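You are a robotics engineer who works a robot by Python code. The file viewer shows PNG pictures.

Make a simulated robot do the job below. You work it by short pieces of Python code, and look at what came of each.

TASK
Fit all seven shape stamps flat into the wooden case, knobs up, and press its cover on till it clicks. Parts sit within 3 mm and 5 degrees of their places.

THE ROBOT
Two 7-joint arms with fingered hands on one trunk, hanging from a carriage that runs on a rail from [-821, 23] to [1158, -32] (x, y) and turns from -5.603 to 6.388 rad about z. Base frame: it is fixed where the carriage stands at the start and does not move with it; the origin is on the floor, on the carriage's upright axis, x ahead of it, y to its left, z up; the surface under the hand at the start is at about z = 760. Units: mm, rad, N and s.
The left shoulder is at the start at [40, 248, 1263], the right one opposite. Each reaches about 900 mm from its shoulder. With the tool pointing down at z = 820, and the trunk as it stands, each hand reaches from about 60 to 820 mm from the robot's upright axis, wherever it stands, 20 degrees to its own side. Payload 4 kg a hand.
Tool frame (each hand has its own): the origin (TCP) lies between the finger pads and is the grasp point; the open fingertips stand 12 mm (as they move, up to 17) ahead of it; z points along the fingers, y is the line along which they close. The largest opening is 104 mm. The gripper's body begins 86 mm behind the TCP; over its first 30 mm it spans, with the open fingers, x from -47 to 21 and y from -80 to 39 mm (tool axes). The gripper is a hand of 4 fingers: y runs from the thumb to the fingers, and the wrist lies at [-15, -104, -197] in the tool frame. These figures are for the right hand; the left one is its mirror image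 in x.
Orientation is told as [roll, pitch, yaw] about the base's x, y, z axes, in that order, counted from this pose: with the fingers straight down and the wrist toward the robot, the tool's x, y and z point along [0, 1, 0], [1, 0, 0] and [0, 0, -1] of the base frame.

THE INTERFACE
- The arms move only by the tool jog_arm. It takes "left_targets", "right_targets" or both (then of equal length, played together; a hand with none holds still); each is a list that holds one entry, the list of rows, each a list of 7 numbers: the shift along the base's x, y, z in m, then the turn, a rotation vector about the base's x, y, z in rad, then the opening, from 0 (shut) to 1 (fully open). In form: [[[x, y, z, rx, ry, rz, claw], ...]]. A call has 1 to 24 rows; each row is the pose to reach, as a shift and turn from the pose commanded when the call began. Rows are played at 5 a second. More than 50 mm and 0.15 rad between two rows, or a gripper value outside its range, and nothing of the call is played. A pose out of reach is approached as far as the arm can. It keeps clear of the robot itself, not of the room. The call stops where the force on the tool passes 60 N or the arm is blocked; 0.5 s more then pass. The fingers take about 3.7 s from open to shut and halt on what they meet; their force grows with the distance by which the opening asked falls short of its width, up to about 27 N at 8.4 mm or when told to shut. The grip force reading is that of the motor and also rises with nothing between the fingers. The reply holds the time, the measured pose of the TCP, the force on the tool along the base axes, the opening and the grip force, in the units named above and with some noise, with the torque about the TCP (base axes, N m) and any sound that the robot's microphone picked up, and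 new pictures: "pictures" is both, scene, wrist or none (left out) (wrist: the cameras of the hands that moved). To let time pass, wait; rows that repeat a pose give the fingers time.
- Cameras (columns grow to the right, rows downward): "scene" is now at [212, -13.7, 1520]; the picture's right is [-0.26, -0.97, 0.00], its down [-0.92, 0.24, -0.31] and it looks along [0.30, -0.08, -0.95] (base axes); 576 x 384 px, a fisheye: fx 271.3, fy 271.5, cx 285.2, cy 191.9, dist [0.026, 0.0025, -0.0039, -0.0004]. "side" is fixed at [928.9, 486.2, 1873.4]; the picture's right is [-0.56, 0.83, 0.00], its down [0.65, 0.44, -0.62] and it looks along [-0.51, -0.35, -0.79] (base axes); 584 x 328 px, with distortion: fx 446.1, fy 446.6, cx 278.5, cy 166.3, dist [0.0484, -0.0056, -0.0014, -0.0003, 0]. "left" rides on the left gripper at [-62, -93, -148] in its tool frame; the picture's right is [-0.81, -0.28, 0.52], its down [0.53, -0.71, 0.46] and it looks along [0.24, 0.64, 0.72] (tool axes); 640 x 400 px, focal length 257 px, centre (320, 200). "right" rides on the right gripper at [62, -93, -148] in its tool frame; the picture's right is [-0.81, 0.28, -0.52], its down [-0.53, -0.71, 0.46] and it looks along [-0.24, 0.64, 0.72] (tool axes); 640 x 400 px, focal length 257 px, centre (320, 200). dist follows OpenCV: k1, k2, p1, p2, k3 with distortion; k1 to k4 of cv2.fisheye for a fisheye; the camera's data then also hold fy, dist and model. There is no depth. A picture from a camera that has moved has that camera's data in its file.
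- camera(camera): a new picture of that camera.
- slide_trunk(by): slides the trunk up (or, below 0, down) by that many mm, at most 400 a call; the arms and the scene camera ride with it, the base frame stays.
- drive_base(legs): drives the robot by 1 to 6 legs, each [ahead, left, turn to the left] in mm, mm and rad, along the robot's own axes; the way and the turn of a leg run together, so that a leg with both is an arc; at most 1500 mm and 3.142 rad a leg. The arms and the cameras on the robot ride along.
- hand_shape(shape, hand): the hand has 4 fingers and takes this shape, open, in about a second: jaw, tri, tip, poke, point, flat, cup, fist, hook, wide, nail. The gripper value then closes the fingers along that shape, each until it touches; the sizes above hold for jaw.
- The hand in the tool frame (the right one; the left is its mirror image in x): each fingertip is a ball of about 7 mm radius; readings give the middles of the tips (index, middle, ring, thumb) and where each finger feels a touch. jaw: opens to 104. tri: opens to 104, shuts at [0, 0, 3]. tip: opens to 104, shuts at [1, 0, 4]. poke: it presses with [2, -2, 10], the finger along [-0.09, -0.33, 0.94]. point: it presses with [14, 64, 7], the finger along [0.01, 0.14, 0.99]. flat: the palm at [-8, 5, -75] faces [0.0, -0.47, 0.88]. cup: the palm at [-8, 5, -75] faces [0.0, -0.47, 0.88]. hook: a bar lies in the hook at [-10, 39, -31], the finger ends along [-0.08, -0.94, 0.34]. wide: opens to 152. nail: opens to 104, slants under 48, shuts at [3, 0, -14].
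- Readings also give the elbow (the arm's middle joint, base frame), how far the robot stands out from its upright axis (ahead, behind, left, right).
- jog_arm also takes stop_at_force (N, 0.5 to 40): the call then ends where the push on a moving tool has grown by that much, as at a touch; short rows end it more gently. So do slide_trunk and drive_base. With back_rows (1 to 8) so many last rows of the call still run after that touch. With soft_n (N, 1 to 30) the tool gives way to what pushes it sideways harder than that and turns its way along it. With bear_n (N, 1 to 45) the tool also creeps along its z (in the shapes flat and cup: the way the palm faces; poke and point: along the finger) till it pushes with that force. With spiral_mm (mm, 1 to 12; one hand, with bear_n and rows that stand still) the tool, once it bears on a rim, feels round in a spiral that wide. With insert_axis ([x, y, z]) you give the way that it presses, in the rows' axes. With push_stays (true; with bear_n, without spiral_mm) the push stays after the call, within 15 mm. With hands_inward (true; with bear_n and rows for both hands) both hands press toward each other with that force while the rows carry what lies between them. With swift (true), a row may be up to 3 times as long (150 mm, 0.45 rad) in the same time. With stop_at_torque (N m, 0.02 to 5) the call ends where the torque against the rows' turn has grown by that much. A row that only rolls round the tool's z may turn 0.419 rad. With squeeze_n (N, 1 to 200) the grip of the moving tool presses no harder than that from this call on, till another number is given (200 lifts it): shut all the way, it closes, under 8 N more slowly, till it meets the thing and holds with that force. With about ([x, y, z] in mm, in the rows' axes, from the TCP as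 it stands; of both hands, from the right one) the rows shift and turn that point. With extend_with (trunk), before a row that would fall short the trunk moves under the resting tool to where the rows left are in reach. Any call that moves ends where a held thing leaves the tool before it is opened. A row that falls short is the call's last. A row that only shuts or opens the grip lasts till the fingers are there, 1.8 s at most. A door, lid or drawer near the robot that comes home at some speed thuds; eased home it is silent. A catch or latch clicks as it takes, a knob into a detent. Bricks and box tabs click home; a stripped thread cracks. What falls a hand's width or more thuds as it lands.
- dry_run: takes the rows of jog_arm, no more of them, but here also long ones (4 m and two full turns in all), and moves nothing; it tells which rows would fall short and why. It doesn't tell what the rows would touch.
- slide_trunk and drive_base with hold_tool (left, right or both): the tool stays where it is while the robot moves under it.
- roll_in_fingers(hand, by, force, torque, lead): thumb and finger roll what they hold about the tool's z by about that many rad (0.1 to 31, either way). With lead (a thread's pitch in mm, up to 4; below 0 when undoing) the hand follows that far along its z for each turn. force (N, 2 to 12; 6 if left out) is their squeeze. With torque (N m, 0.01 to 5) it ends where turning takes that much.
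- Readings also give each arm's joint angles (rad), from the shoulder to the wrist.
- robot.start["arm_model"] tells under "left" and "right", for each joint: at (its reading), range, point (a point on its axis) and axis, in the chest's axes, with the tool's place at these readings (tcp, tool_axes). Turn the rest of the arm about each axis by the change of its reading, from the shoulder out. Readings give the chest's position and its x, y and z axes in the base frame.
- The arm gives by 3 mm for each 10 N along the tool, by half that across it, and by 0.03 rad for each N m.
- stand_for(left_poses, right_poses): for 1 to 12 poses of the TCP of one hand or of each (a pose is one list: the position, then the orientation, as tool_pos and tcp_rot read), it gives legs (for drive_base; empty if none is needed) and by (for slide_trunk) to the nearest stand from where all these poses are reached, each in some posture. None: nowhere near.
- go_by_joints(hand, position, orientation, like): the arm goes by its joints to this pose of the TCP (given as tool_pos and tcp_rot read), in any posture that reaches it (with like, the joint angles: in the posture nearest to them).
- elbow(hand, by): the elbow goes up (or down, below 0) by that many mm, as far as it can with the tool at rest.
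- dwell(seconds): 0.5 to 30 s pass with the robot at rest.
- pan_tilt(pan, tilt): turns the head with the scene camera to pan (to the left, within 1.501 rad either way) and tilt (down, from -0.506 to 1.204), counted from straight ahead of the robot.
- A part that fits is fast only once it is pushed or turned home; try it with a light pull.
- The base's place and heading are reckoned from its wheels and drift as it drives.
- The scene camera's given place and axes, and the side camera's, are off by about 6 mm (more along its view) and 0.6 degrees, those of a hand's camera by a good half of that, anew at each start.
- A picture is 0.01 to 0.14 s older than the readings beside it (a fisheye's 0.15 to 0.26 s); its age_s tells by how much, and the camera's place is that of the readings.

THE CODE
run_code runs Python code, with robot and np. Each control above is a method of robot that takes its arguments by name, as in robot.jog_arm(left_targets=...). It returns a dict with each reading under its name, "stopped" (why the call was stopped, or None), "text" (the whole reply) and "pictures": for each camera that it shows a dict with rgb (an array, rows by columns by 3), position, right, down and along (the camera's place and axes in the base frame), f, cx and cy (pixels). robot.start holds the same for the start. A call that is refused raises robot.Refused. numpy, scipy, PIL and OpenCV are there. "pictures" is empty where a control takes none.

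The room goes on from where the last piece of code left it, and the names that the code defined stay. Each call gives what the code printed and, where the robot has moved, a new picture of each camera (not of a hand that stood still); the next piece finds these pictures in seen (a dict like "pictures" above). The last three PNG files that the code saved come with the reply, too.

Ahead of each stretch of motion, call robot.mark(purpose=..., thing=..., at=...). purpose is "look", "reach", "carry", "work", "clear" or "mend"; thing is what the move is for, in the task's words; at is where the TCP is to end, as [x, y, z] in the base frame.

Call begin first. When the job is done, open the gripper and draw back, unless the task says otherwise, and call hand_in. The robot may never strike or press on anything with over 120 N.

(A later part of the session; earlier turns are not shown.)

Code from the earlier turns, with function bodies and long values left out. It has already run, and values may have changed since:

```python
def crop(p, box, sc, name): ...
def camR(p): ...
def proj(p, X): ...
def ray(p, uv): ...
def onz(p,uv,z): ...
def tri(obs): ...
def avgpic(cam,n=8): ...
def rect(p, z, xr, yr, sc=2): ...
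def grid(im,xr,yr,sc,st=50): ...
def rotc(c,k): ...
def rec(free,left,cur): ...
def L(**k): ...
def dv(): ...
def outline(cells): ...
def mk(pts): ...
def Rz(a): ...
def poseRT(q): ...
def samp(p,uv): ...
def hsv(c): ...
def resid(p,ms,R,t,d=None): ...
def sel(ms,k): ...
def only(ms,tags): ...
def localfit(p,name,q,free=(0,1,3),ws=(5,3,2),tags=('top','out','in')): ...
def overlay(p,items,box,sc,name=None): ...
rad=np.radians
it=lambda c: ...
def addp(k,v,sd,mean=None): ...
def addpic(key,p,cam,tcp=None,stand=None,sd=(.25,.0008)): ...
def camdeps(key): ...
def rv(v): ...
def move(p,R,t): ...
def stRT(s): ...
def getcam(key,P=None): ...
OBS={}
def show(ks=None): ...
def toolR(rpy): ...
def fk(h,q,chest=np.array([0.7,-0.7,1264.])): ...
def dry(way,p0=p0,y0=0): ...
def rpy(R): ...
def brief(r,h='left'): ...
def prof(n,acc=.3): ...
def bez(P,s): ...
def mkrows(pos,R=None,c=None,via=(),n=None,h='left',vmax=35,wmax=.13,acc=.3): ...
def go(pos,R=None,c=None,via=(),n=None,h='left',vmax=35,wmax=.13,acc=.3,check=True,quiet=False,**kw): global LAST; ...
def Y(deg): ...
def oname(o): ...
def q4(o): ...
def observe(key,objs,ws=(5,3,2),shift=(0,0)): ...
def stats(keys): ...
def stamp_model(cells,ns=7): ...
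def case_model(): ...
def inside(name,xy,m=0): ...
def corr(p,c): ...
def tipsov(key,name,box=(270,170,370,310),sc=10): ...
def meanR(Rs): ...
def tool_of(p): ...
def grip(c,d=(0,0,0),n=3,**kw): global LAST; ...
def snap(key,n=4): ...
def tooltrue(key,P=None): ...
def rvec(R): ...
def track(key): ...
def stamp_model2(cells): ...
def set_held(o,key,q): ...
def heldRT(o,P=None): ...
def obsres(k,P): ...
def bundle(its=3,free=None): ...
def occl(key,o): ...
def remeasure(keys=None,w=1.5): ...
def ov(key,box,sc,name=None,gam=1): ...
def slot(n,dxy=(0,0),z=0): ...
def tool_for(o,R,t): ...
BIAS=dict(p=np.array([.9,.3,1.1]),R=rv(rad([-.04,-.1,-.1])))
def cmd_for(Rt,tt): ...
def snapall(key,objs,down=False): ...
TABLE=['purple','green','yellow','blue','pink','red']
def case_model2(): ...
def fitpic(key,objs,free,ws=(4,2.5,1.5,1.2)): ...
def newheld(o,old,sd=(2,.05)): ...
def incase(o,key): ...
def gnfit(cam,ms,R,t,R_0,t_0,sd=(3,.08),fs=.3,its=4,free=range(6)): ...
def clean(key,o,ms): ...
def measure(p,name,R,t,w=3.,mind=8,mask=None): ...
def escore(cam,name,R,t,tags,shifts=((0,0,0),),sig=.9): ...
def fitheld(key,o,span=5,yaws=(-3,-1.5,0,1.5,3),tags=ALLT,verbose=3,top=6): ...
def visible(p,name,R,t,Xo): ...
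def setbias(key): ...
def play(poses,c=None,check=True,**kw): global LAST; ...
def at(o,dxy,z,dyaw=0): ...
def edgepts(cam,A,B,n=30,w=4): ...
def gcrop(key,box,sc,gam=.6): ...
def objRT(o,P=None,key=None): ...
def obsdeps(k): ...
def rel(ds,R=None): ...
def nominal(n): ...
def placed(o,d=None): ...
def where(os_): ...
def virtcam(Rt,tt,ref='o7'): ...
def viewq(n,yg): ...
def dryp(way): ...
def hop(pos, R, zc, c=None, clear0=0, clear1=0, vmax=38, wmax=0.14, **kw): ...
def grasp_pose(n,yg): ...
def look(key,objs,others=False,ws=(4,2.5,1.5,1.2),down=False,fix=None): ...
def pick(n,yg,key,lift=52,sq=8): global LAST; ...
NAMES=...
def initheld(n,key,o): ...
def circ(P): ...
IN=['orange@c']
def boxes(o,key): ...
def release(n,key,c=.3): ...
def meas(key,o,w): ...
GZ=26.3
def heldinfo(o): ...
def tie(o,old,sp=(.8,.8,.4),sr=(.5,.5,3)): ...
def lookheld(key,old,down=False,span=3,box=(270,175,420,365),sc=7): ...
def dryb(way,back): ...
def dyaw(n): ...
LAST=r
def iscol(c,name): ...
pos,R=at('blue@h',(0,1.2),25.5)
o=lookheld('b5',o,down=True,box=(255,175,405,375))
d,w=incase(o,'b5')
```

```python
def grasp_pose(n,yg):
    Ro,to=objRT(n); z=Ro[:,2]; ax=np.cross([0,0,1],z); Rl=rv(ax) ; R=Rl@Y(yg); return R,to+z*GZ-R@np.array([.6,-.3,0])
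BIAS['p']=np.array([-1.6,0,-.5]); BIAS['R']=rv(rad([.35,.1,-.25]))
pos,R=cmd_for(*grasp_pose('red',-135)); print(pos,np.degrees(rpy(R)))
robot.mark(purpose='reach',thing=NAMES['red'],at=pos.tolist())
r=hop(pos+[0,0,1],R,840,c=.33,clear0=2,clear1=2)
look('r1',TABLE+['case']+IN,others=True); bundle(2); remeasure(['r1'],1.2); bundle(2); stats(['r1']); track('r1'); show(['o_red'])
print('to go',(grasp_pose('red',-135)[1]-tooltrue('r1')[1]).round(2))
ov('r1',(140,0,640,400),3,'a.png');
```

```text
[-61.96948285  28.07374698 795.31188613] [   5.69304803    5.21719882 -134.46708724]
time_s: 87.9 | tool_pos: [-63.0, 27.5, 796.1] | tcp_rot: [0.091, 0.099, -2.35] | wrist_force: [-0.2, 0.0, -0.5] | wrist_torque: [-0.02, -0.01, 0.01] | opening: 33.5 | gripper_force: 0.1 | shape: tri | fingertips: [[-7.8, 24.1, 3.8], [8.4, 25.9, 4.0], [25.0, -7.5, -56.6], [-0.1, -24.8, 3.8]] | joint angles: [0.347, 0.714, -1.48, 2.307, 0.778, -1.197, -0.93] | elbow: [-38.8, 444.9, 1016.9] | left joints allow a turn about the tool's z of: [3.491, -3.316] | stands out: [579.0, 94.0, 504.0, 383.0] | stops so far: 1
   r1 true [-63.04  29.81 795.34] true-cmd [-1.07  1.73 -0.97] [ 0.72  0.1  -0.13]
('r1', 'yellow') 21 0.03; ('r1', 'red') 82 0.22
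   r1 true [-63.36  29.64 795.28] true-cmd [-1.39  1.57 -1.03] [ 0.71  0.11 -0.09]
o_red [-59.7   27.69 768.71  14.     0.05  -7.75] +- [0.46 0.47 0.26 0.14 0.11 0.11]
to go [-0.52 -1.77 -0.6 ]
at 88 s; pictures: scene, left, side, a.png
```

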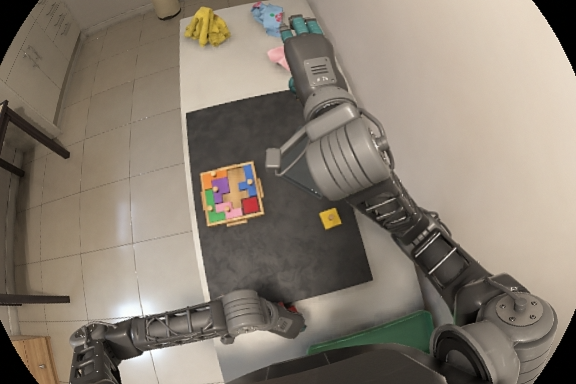

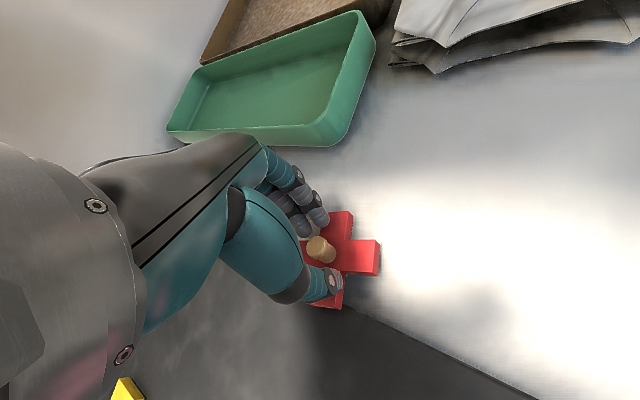

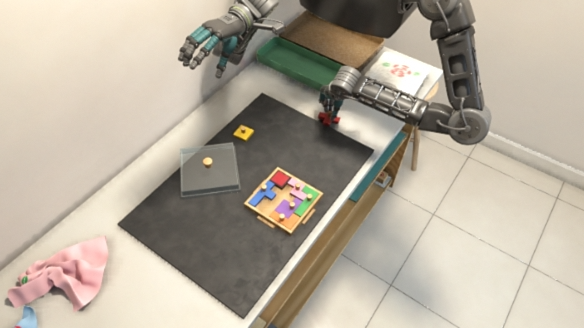

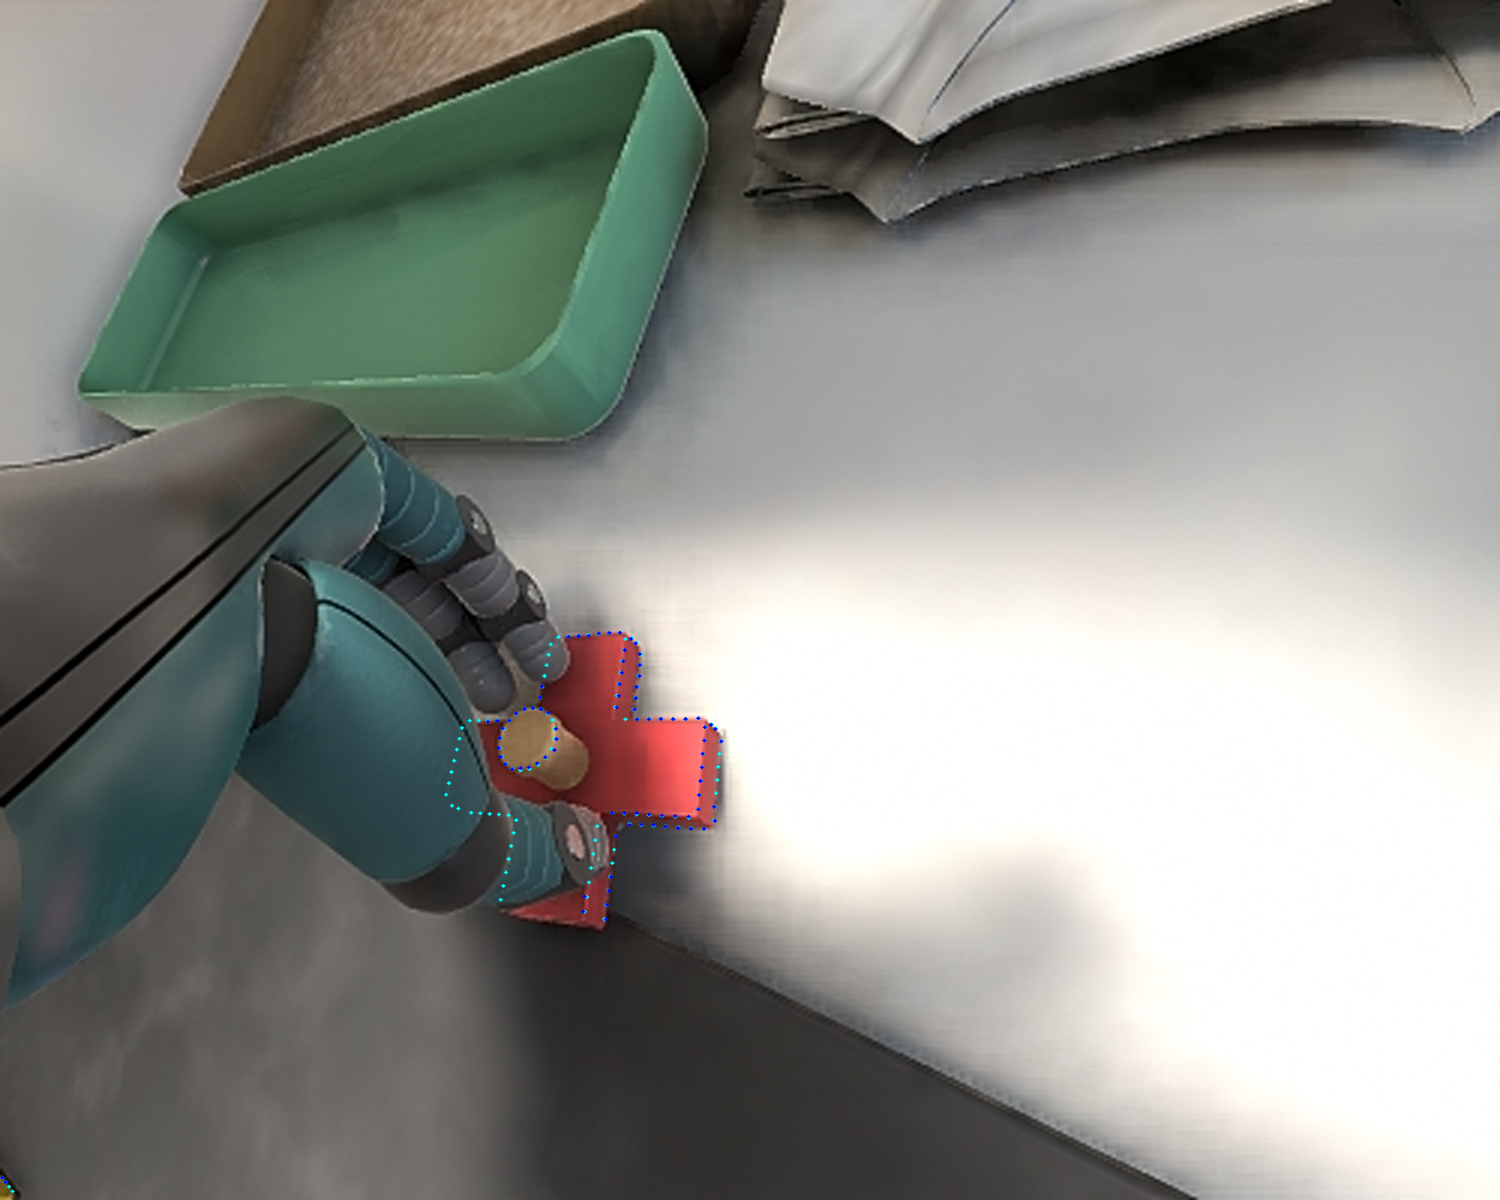

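```python
pick('red',-135,'r1',lift=58); TABLE.remove('red')
initheld('red','r1','red@h'); look('r2',TABLE+['case','red@h']); fitheld('r2','red@h',yaws=(-6,-4,-2,0,2,4,6),verbose=1); stats(['r2']); heldinfo('red@h')
ov('r2',(275,195,400,335),8,'c.png',gam=.7)
assert len(OBS['r2','red@h']['idx'])>50 and 4<LAST['left_opening']<12
BIAS['p']=np.array([-1.7,.6,-.4]); BIAS['R']=rv(rad([.45,.1,-.7]))
pos,R=at('red@h',(-.2,.5),24.8); print(pos,np.degrees(rpy(R)))
r=hop(pos,R,854,clear0=0,clear1=3)
o=lookheld('r3','red@h',box=(255,165,405,345))
```

```text
time_s: 89.6 | tool_pos: [-62.7, 27.4, 794.8] | tcp_rot: [0.092, 0.099, -2.35] | wrist_force: [1.3, 0.1, -0.4] | mean force: [-0.07, 0.1, -0.06] | wrist_torque: [0.02, -0.02, 0.0] | opening: 7.7 | gripper_force: 7.7 | shape: tri | fingertips: [[-9.1, 7.9, 4.7], [8.7, 11.4, 3.2], [25.1, -7.3, -58.5], [0.2, -11.3, 2.7]] | touch: [[-5.0, 4.8, 3.4], [6.4, 7.2, 1.7], -, [-0.9, -5.7, 2.2]] | joint angles: [0.347, 0.707, -1.482, 2.304, 0.773, -1.199, -0.929] | elbow: [-35.6, 441.2, 1011.5] | left joints allow a turn about the tool's z of: [3.491, -3.316] | stands out: [579.0, 94.0, 502.0, 383.0] | stops so far: 1
time_s: 91.3 | tool_pos: [-62.2, 27.0, 853.7] | tcp_rot: [0.092, 0.099, -2.35] | wrist_force: [0.3, -0.6, -0.5] | wrist_torque: [0.01, 0.03, 0.0] | opening: 7.2 | gripper_force: 7.9 | shape: tri | fingertips: [[-9.0, 7.1, 3.7], [8.9, 11.0, 4.2], [24.8, -3.5, -66.0], [0.2, -11.2, 3.5]] | touch: [[-4.6, 4.9, 3.2], [6.0, 7.1, 2.3], -, [-0.6, -6.7, 2.1]] | joint angles: [0.396, 0.7, -1.436, 2.449, 0.826, -1.326, -0.831] | elbow: [-22.8, 440.5, 1015.3] | left joints allow a turn about the tool's z of: [3.142, -0.175] | stands out: [579.0, 94.0, 502.0, 383.0] | stops so far: 1
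   r2 true [-62.83  27.33 853.51] true-cmd [-0.35  1.02 -0.2 ] [ 0.73  0.1  -0.12]
    60.3 1039 knob [2.43 1.39 3.52] axis [2.14 3.29]
('r2', 'yellow') 31 0.07; ('r2', 'red@h') 85 0.17
   red@h knob [2.43 1.39 3.52] axis [2.14 3.29] yaw 154.54
[300.67875318  82.33944066 821.3640008 ] [   2.59389651   -3.38879694 -155.50829986]
time_s: 94.6 | tool_pos: [299.7, 81.0, 822.0] | tcp_rot: [0.042, -0.05, -2.718] | wrist_force: [-0.3, 0.2, -1.1] | wrist_torque: [0.01, 0.0, 0.02] | opening: 7.2 | gripper_force: 8.3 | shape: tri | fingertips: [[-9.0, 7.1, 3.7], [9.1, 10.3, 3.1], [24.8, -3.5, -66.0], [0.2, -11.2, 3.5]] | touch: [[-5.5, 5.1, 3.1], [5.4, 7.3, 2.4], -, [0.2, -6.6, 1.5]] | joint angles: [0.915, 0.316, -1.168, 1.108, 1.59, -1.709, -2.025] | elbow: [130.1, 327.2, 1080.0] | left joints allow a turn about the tool's z of: [1.222, -4.014] | stands out: [643.0, 94.0, 404.0, 383.0] | stops so far: 1
   r3 true [300.12  82.86 820.68] true-cmd [-0.55  0.52 -0.68] [ 0.64 -0.3  -0.22]
    61.0 1146 knob [2.24 1.28 3.33] axis [0.94 2.99]
   red@h knob [2.37 1.39 3.54] axis [2.16 3.3 ] yaw 154.51
   red@hr3 knob [2.23 1.26 3.37] axis [1.43 3.14] yaw 154.72
   r3 true [300.12  82.84 820.69] true-cmd [-0.56  0.5  -0.67] [ 0.63 -0.3  -0.22]
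('r3', 'case') 64 0.06; ('r3', 'orange@c') 43 0.10; ('r3', 'green@c') 58 0.17; ('r3', 'purple@c') 65 0.20; ('r3', 'pink@c') 42 0.12; ('r3', 'blue@c') 25 0.13; ('r3', 'red@hr3') 81 0.16
   red@hr3 from its place [ 1.25  0.49 24.68] rot [-0.53 -0.57  0.69]
   orange@c off [0.92 0.85] deg -0.06
   green@c off [-0.83  0.72] deg 0.19
   purple@c off [1.98 1.38] deg -0.18
   pink@c off [-0.57  1.49] deg 0.56
   blue@c off [ 0.07 -0.88] deg 0.21
  tips centre (array([1.43, 0.88]), np.float64(12.14))
at 95 s; pictures: scene, left, side, c.png, a.png, b.png
```

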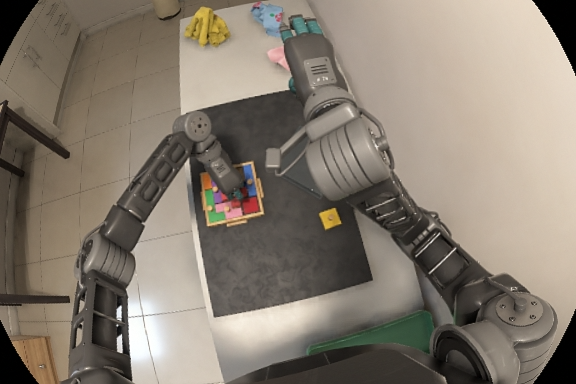

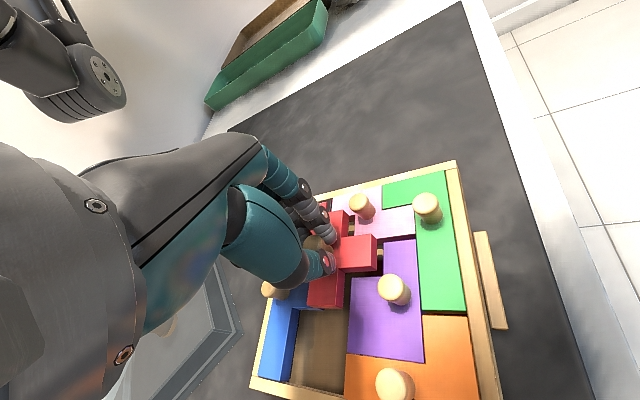

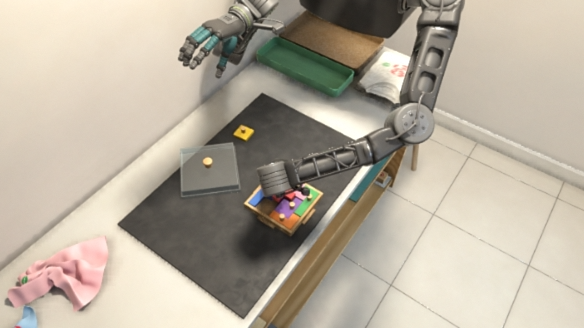

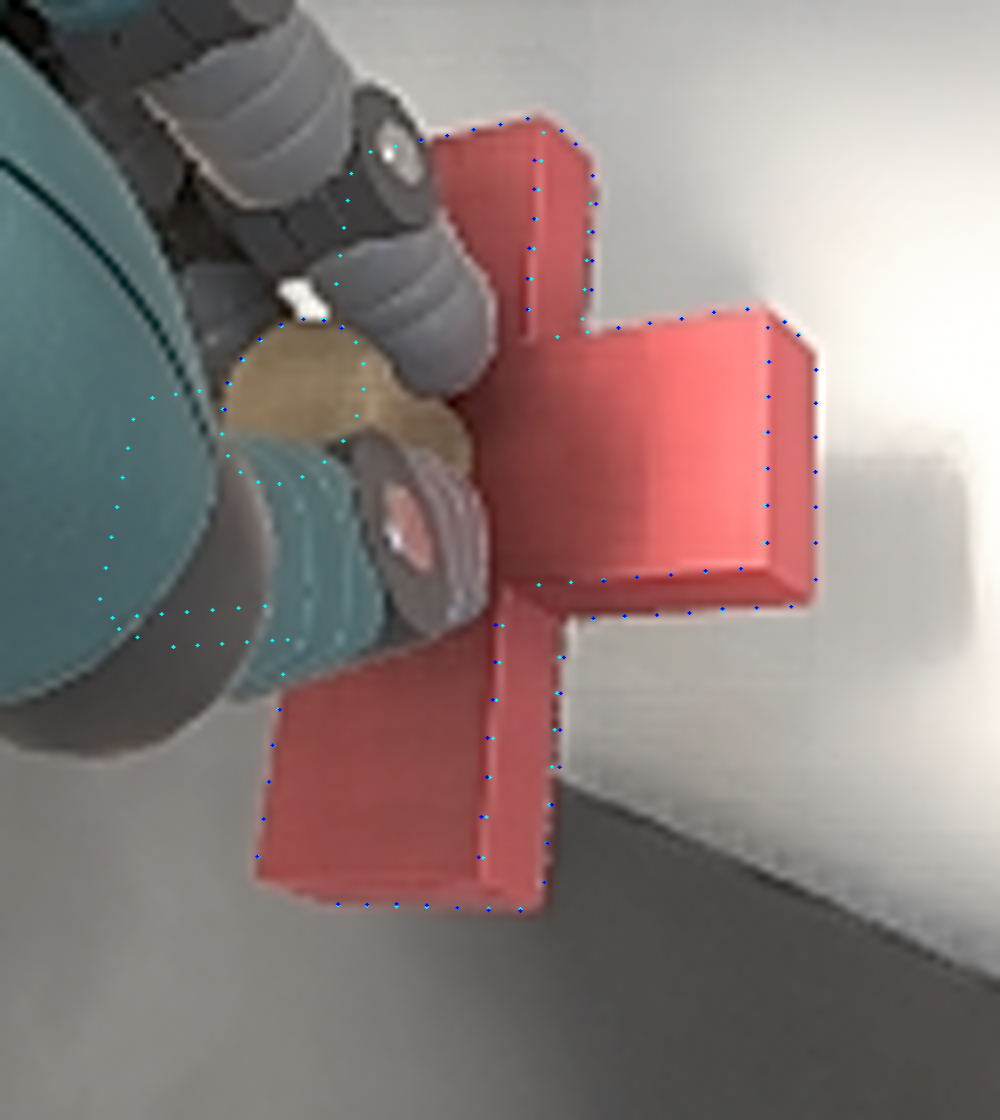

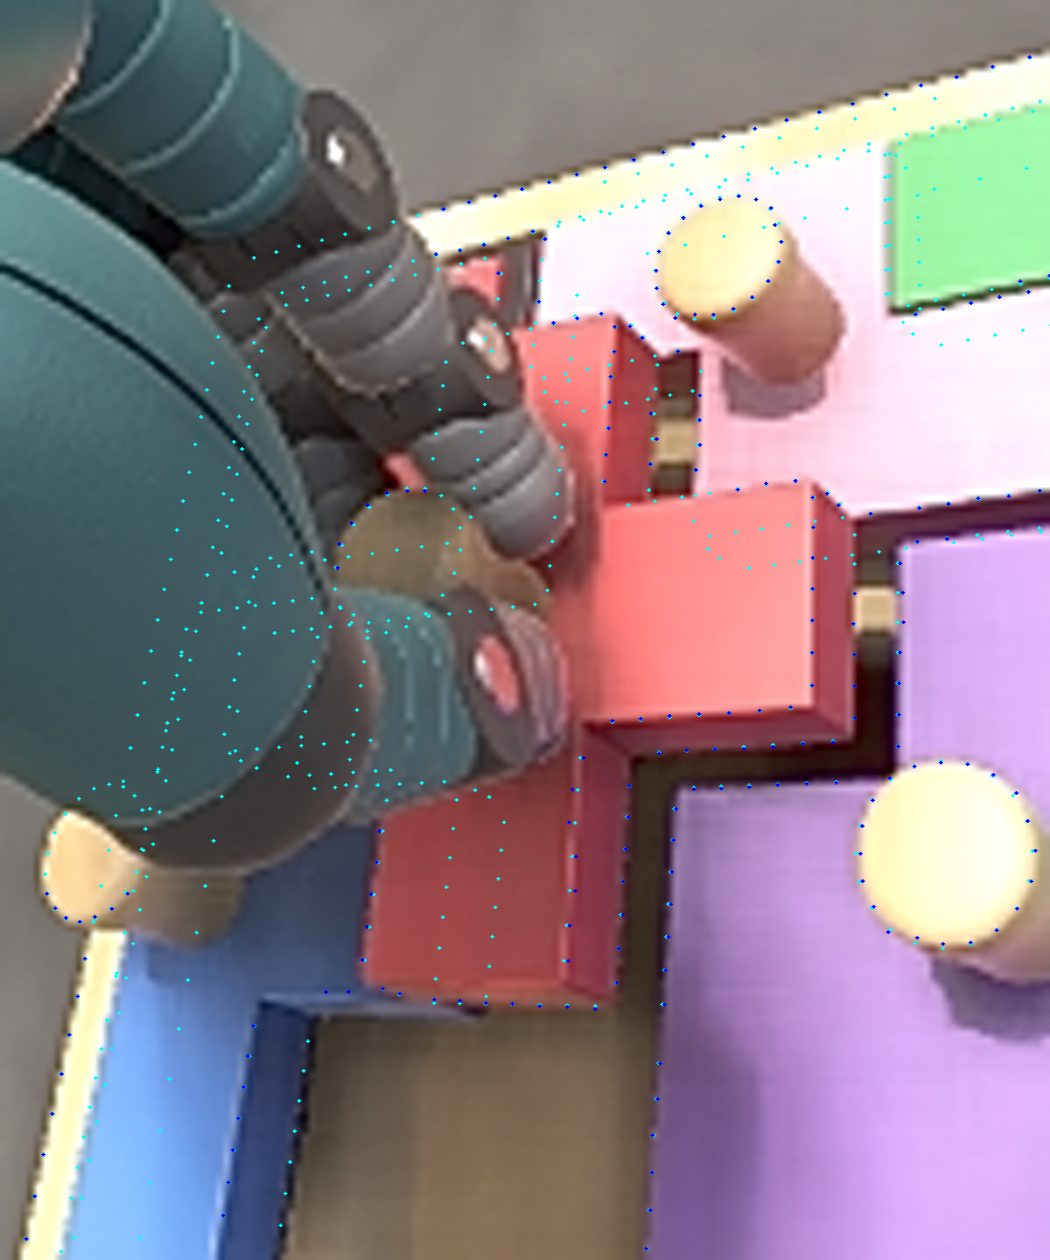

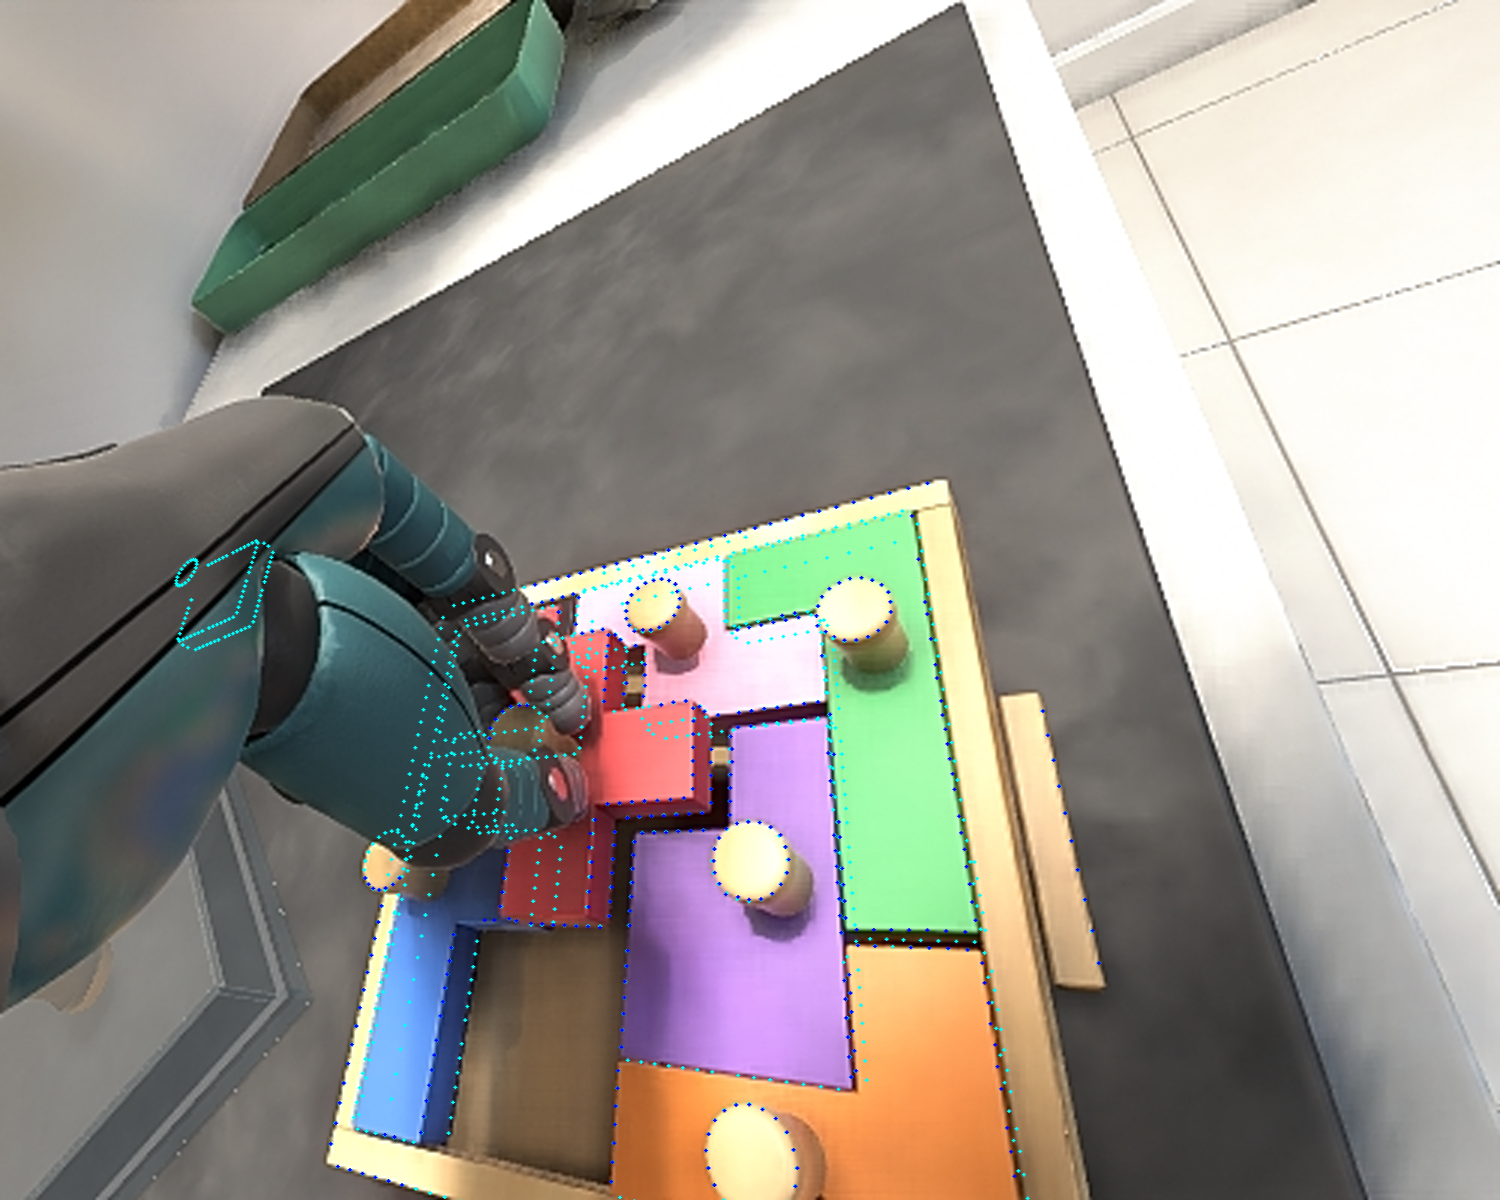

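```python
setbias('r3')
r=play([at(o,(-.1,.7),z,.25) for z in(24,22.5,20,17,13.5,10.5,9.2)],stop_at_force=3)
o=lookheld('r4',o,down=True,box=(255,165,405,345))
```

```text
time_s: 96.3 | tool_pos: [298.3, 82.3, 805.9] | tcp_rot: [0.032, -0.06, -2.727] | wrist_force: [0.4, 0.3, 0.0] | wrist_torque: [-0.02, -0.03, 0.01] | opening: 7.2 | gripper_force: 7.4 | shape: tri | fingertips: [[-9.0, 7.1, 3.7], [9.1, 10.3, 3.1], [24.8, -3.5, -66.0], [0.2, -11.2, 3.5]] | touch: [[-5.1, 5.2, 2.7], [6.6, 6.6, 2.5], -, [-0.9, -6.2, 1.6]] | joint angles: [0.906, 0.293, -1.178, 1.056, 1.578, -1.705, -2.058] | elbow: [126.8, 321.3, 1073.4] | left joints allow a turn about the tool's z of: [1.222, -4.014] | stands out: [643.0, 94.0, 396.0, 383.0] | stops so far: 1
   r4 true [298.11  83.08 805.79] true-cmd [-1.47  0.71 -0.12] [ 0.32 -0.19 -0.29]
    49.7 929 knob [2.3  1.69 3.79] axis [-0.07  2.05]
   red@hr3 knob [2.21 1.27 3.36] axis [1.43 3.14] yaw 154.71
   red@hr4 knob [2.2  1.5  3.46] axis [0.7  2.49] yaw 155.07
   r4 true [298.11  83.08 805.79] true-cmd [-1.47  0.71 -0.12] [ 0.31 -0.19 -0.29]
('r4', 'case') 54 0.05; ('r4', 'orange@c') 40 0.11; ('r4', 'green@c') 63 0.11; ('r4', 'purple@c') 53 0.16; ('r4', 'pink@c') 37 0.12; ('r4', 'blue@c') 37 0.12; ('r4', 'red@hr4') 43 0.16
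   red@hr4 from its place [-1.37  0.34  9.69] rot [-1.25  0.38  0.52]
   orange@c off [0.93 0.85] deg -0.05
   green@c off [-0.83  0.72] deg 0.19
   purple@c off [1.97 1.38] deg -0.19
   pink@c off [-0.57  1.49] deg 0.55
   blue@c off [ 0.05 -0.88] deg 0.15
  tips centre (array([1.43, 0.88]), np.float64(12.14))
at 96 s; pictures: scene, left, side, a.png, b.png
```

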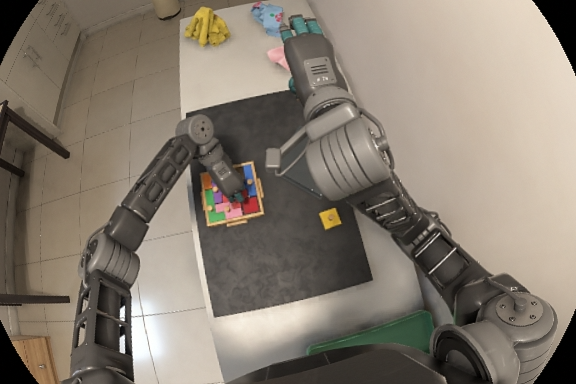

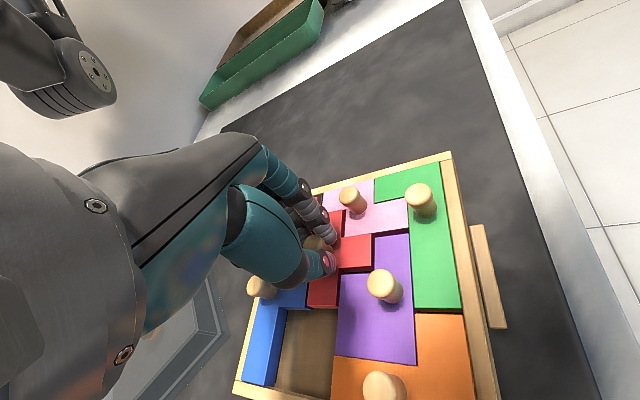

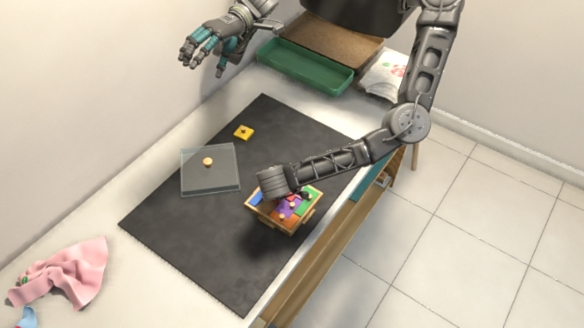

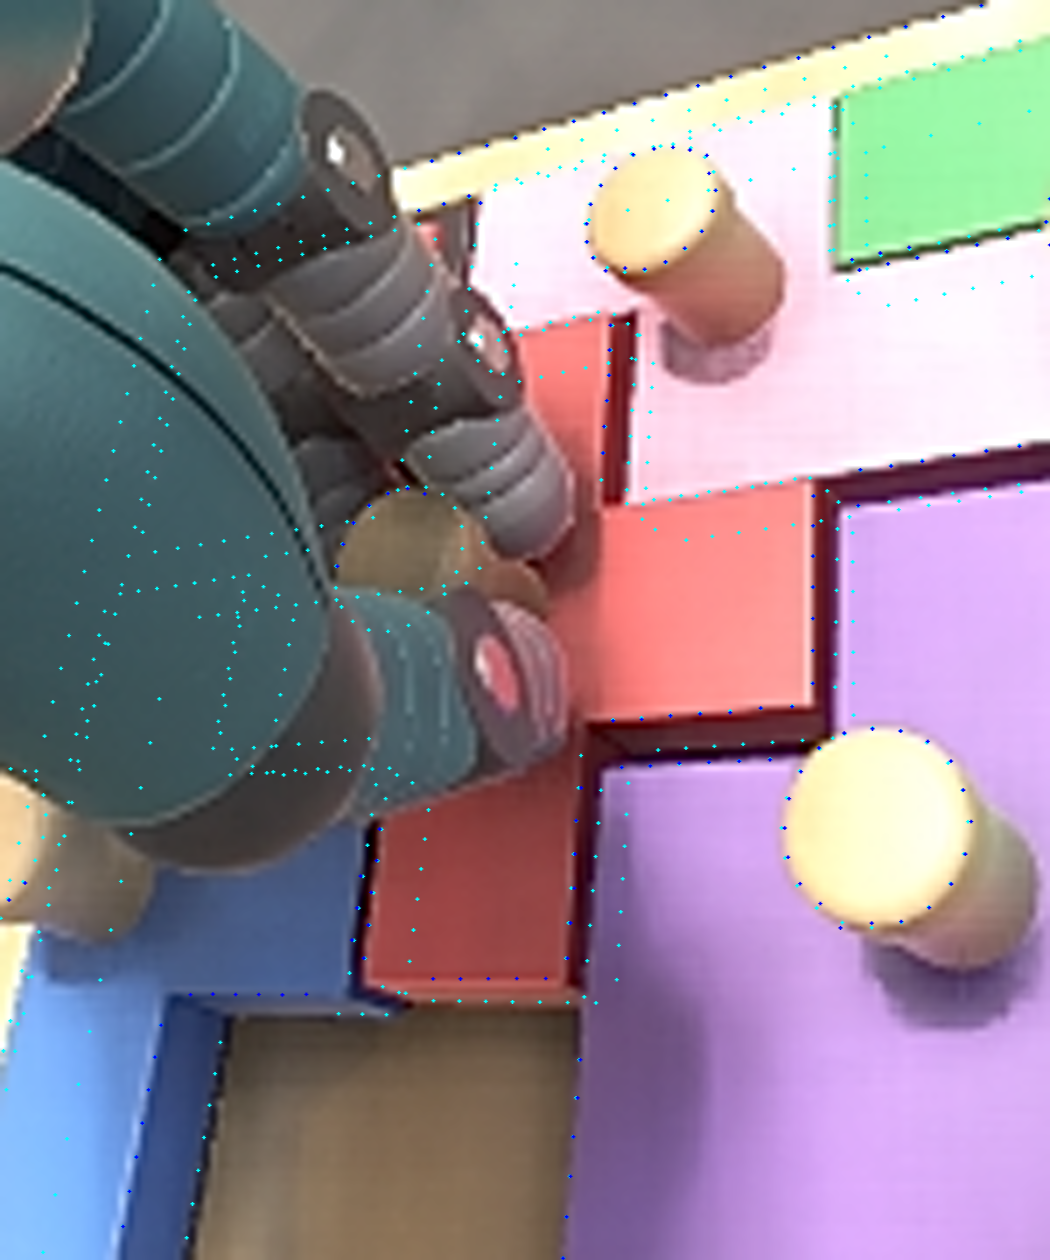

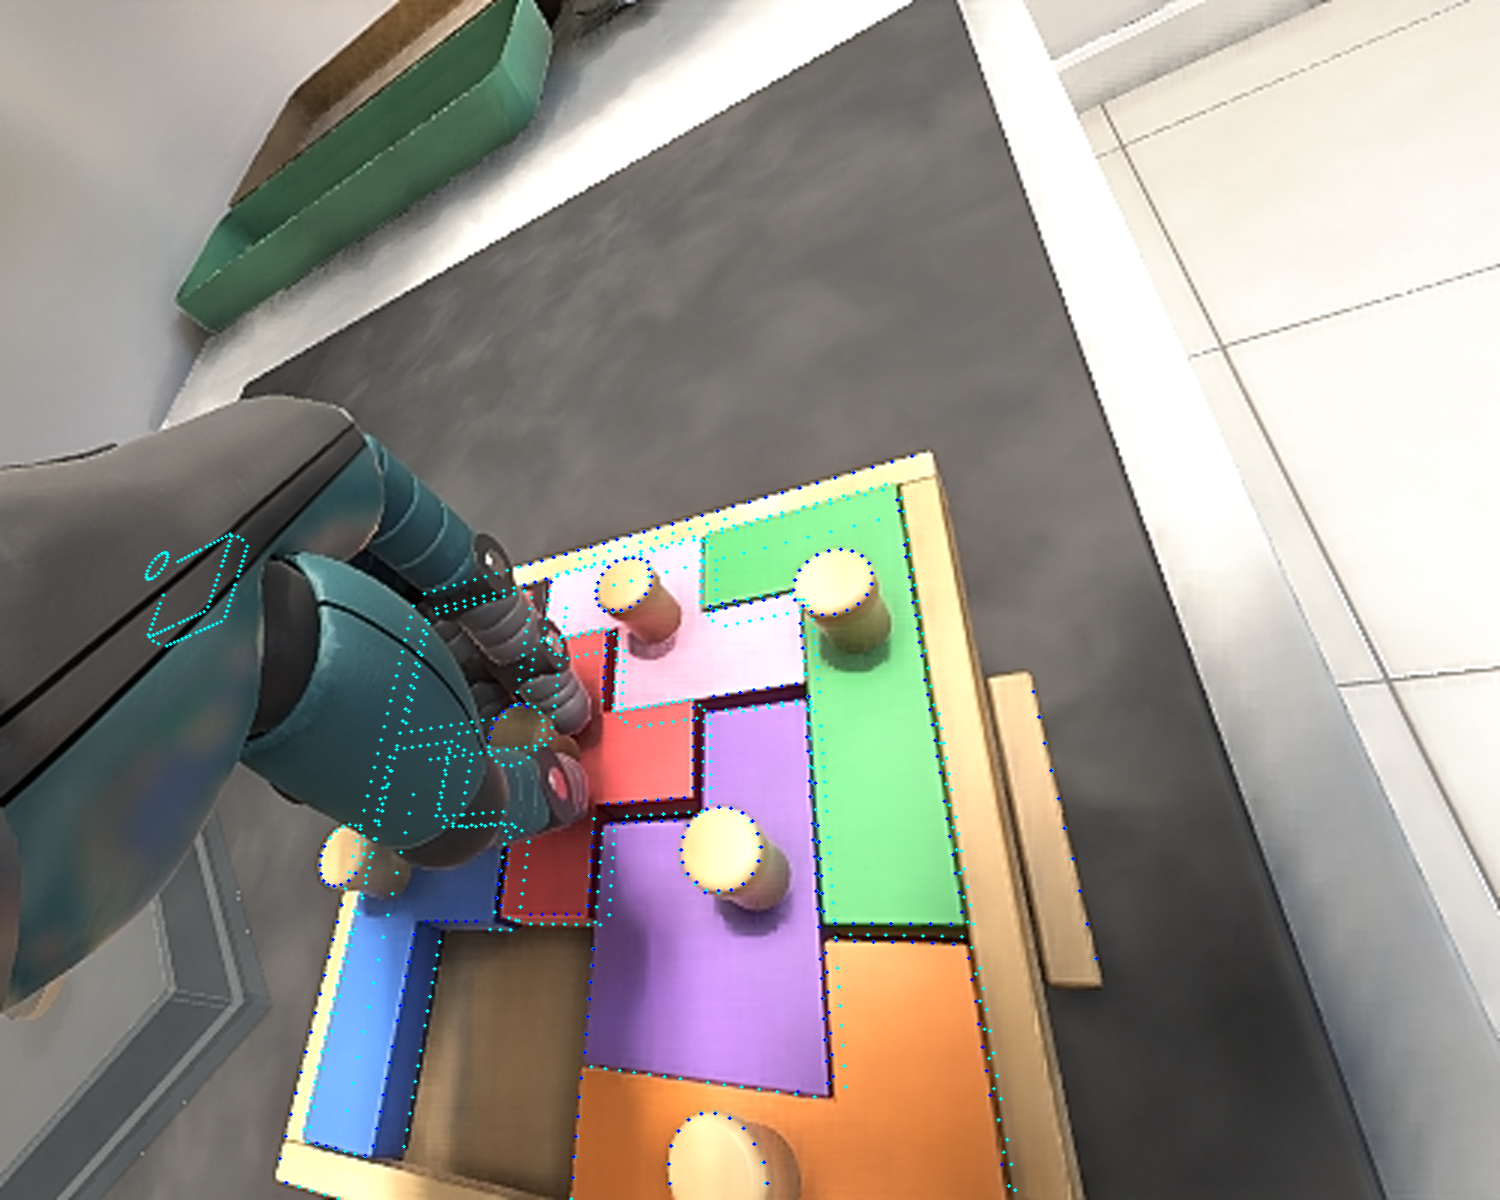

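```python
r=play(rel([(.1,0,-1.5)]),check=False)
release('red','r5',c=.23)
ov('r5',(220,150,480,400),5,'b.png',gam=.8)
BIAS['p']=np.array([-1.8,.5,-.4]); BIAS['R']=rv(rad([.35,.1,-.25]))
pos,R=cmd_for(*grasp_pose('yellow',-76)); print(pos,np.degrees(rpy(R)))
robot.mark(purpose='reach',thing=NAMES['yellow'],at=pos.tolist())
r=hop(pos,R,845,c=.33,clear0=2,clear1=2)
look('y1',TABLE+['case']+IN,others=True); bundle(2); stats(['y1']); track('y1')
print('to go',(grasp_pose('yellow',-76)[1]-tooltrue('y1')[1]).round(2))
ov('y1',(140,0,640,400),3,'c.png');
```

```text
time_s: 96.8 | tool_pos: [299.4, 82.0, 804.5] | tcp_rot: [0.032, -0.06, -2.727] | wrist_force: [1.0, -0.2, 1.5] | wrist_torque: [0.03, 0.01, 0.0] | opening: 7.2 | gripper_force: 8.3 | shape: tri | fingertips: [[-9.0, 7.1, 3.7], [9.1, 10.3, 3.1], [24.8, -3.5, -66.0], [0.2, -11.2, 3.5]] | touch: [[-4.9, 3.9, 3.2], [6.1, 7.3, 1.5], -, [0.5, -5.8, 2.2]] | joint angles: [0.904, 0.291, -1.178, 1.052, 1.578, -1.703, -2.061] | elbow: [126.8, 321.3, 1073.4] | left joints allow a turn about the tool's z of: [1.222, -4.014] | stands out: [643.0, 94.0, 396.0, 383.0] | stops so far: 1
time_s: 98.3 | tool_pos: [299.5, 82.0, 804.4] | tcp_rot: [0.032, -0.06, -2.727] | wrist_force: [-1.0, -0.1, -0.4] | mean force: [-0.15, -0.15, 0.37] | wrist_torque: [0.01, 0.0, 0.0] | opening: 25.9 | gripper_force: 0.1 | shape: tri | fingertips: [[-9.6, 18.9, 3.9], [9.5, 18.3, 3.0], [25.4, -6.7, -55.9], [0.7, -20.1, 2.8]] | joint angles: [0.904, 0.291, -1.178, 1.052, 1.578, -1.703, -2.063] | elbow: [130.4, 318.0, 1072.4] | left joints allow a turn about the tool's z of: [1.222, -4.014] | stands out: [643.0, 94.0, 396.0, 383.0] | stops so far: 1
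   r5 true [298.23  83.04 804.35] true-cmd [-1.45  0.67 -0.06] [ 0.28 -0.22 -0.29]
('r5', 'case') 54 0.05; ('r5', 'orange@c') 40 0.12; ('r5', 'green@c') 66 0.12; ('r5', 'purple@c') 64 0.15; ('r5', 'pink@c') 52 0.11; ('r5', 'blue@c') 34 0.11; ('r5', 'red@c') 55 0.14
   orange@c off [0.93 0.85] deg -0.04
   green@c off [-0.82  0.71] deg 0.19
   purple@c off [1.97 1.38] deg -0.19
   pink@c off [-0.56  1.49] deg 0.53
   blue@c off [ 0.02 -0.87] deg 0.13
   red@c off [-0.19  1.08] deg -0.18
rest [8.14] +- [0.07]
o_case [311.58  91.67  -1.55] +- [0.17 0.17 0.05]
[ 167.80363392 -168.17392912  799.51768802] [  0.01156334  -0.3638215  -75.75003587]
time_s: 101.9 | tool_pos: [167.7, -168.6, 800.6] | tcp_rot: [-0.001, -0.006, -1.328] | wrist_force: [0.2, -0.3, 0.4] | wrist_torque: [0.01, -0.01, 0.02] | opening: 35.4 | gripper_force: 0.0 | shape: tri | fingertips: [[-8.5, 24.2, 4.4], [9.2, 24.0, 2.5], [25.9, -7.2, -54.8], [-0.4, -24.9, 3.2]] | joint angles: [0.546, 0.15, -1.288, 1.66, 0.59, -1.018, -0.035] | elbow: [48.2, 274.3, 991.6] | left joints allow a turn about the tool's z of: [1.92, -1.222] | stands out: [579.0, 94.0, 331.0, 383.0] | stops so far: 1
   y1 true [ 166.88 -167.64  800.39] true-cmd [-0.92  0.53  0.87] [ 0.12  0.15 -0.26]
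('y1', 'yellow') 80 0.11
   y1 true [ 167.01 -167.59  800.39] true-cmd [-0.79  0.59  0.87] [ 0.13  0.14 -0.26]
to go [-0.9   0.   -1.25]
at 102 s; pictures: scene, left, side, a.png, b.png, c.png
```

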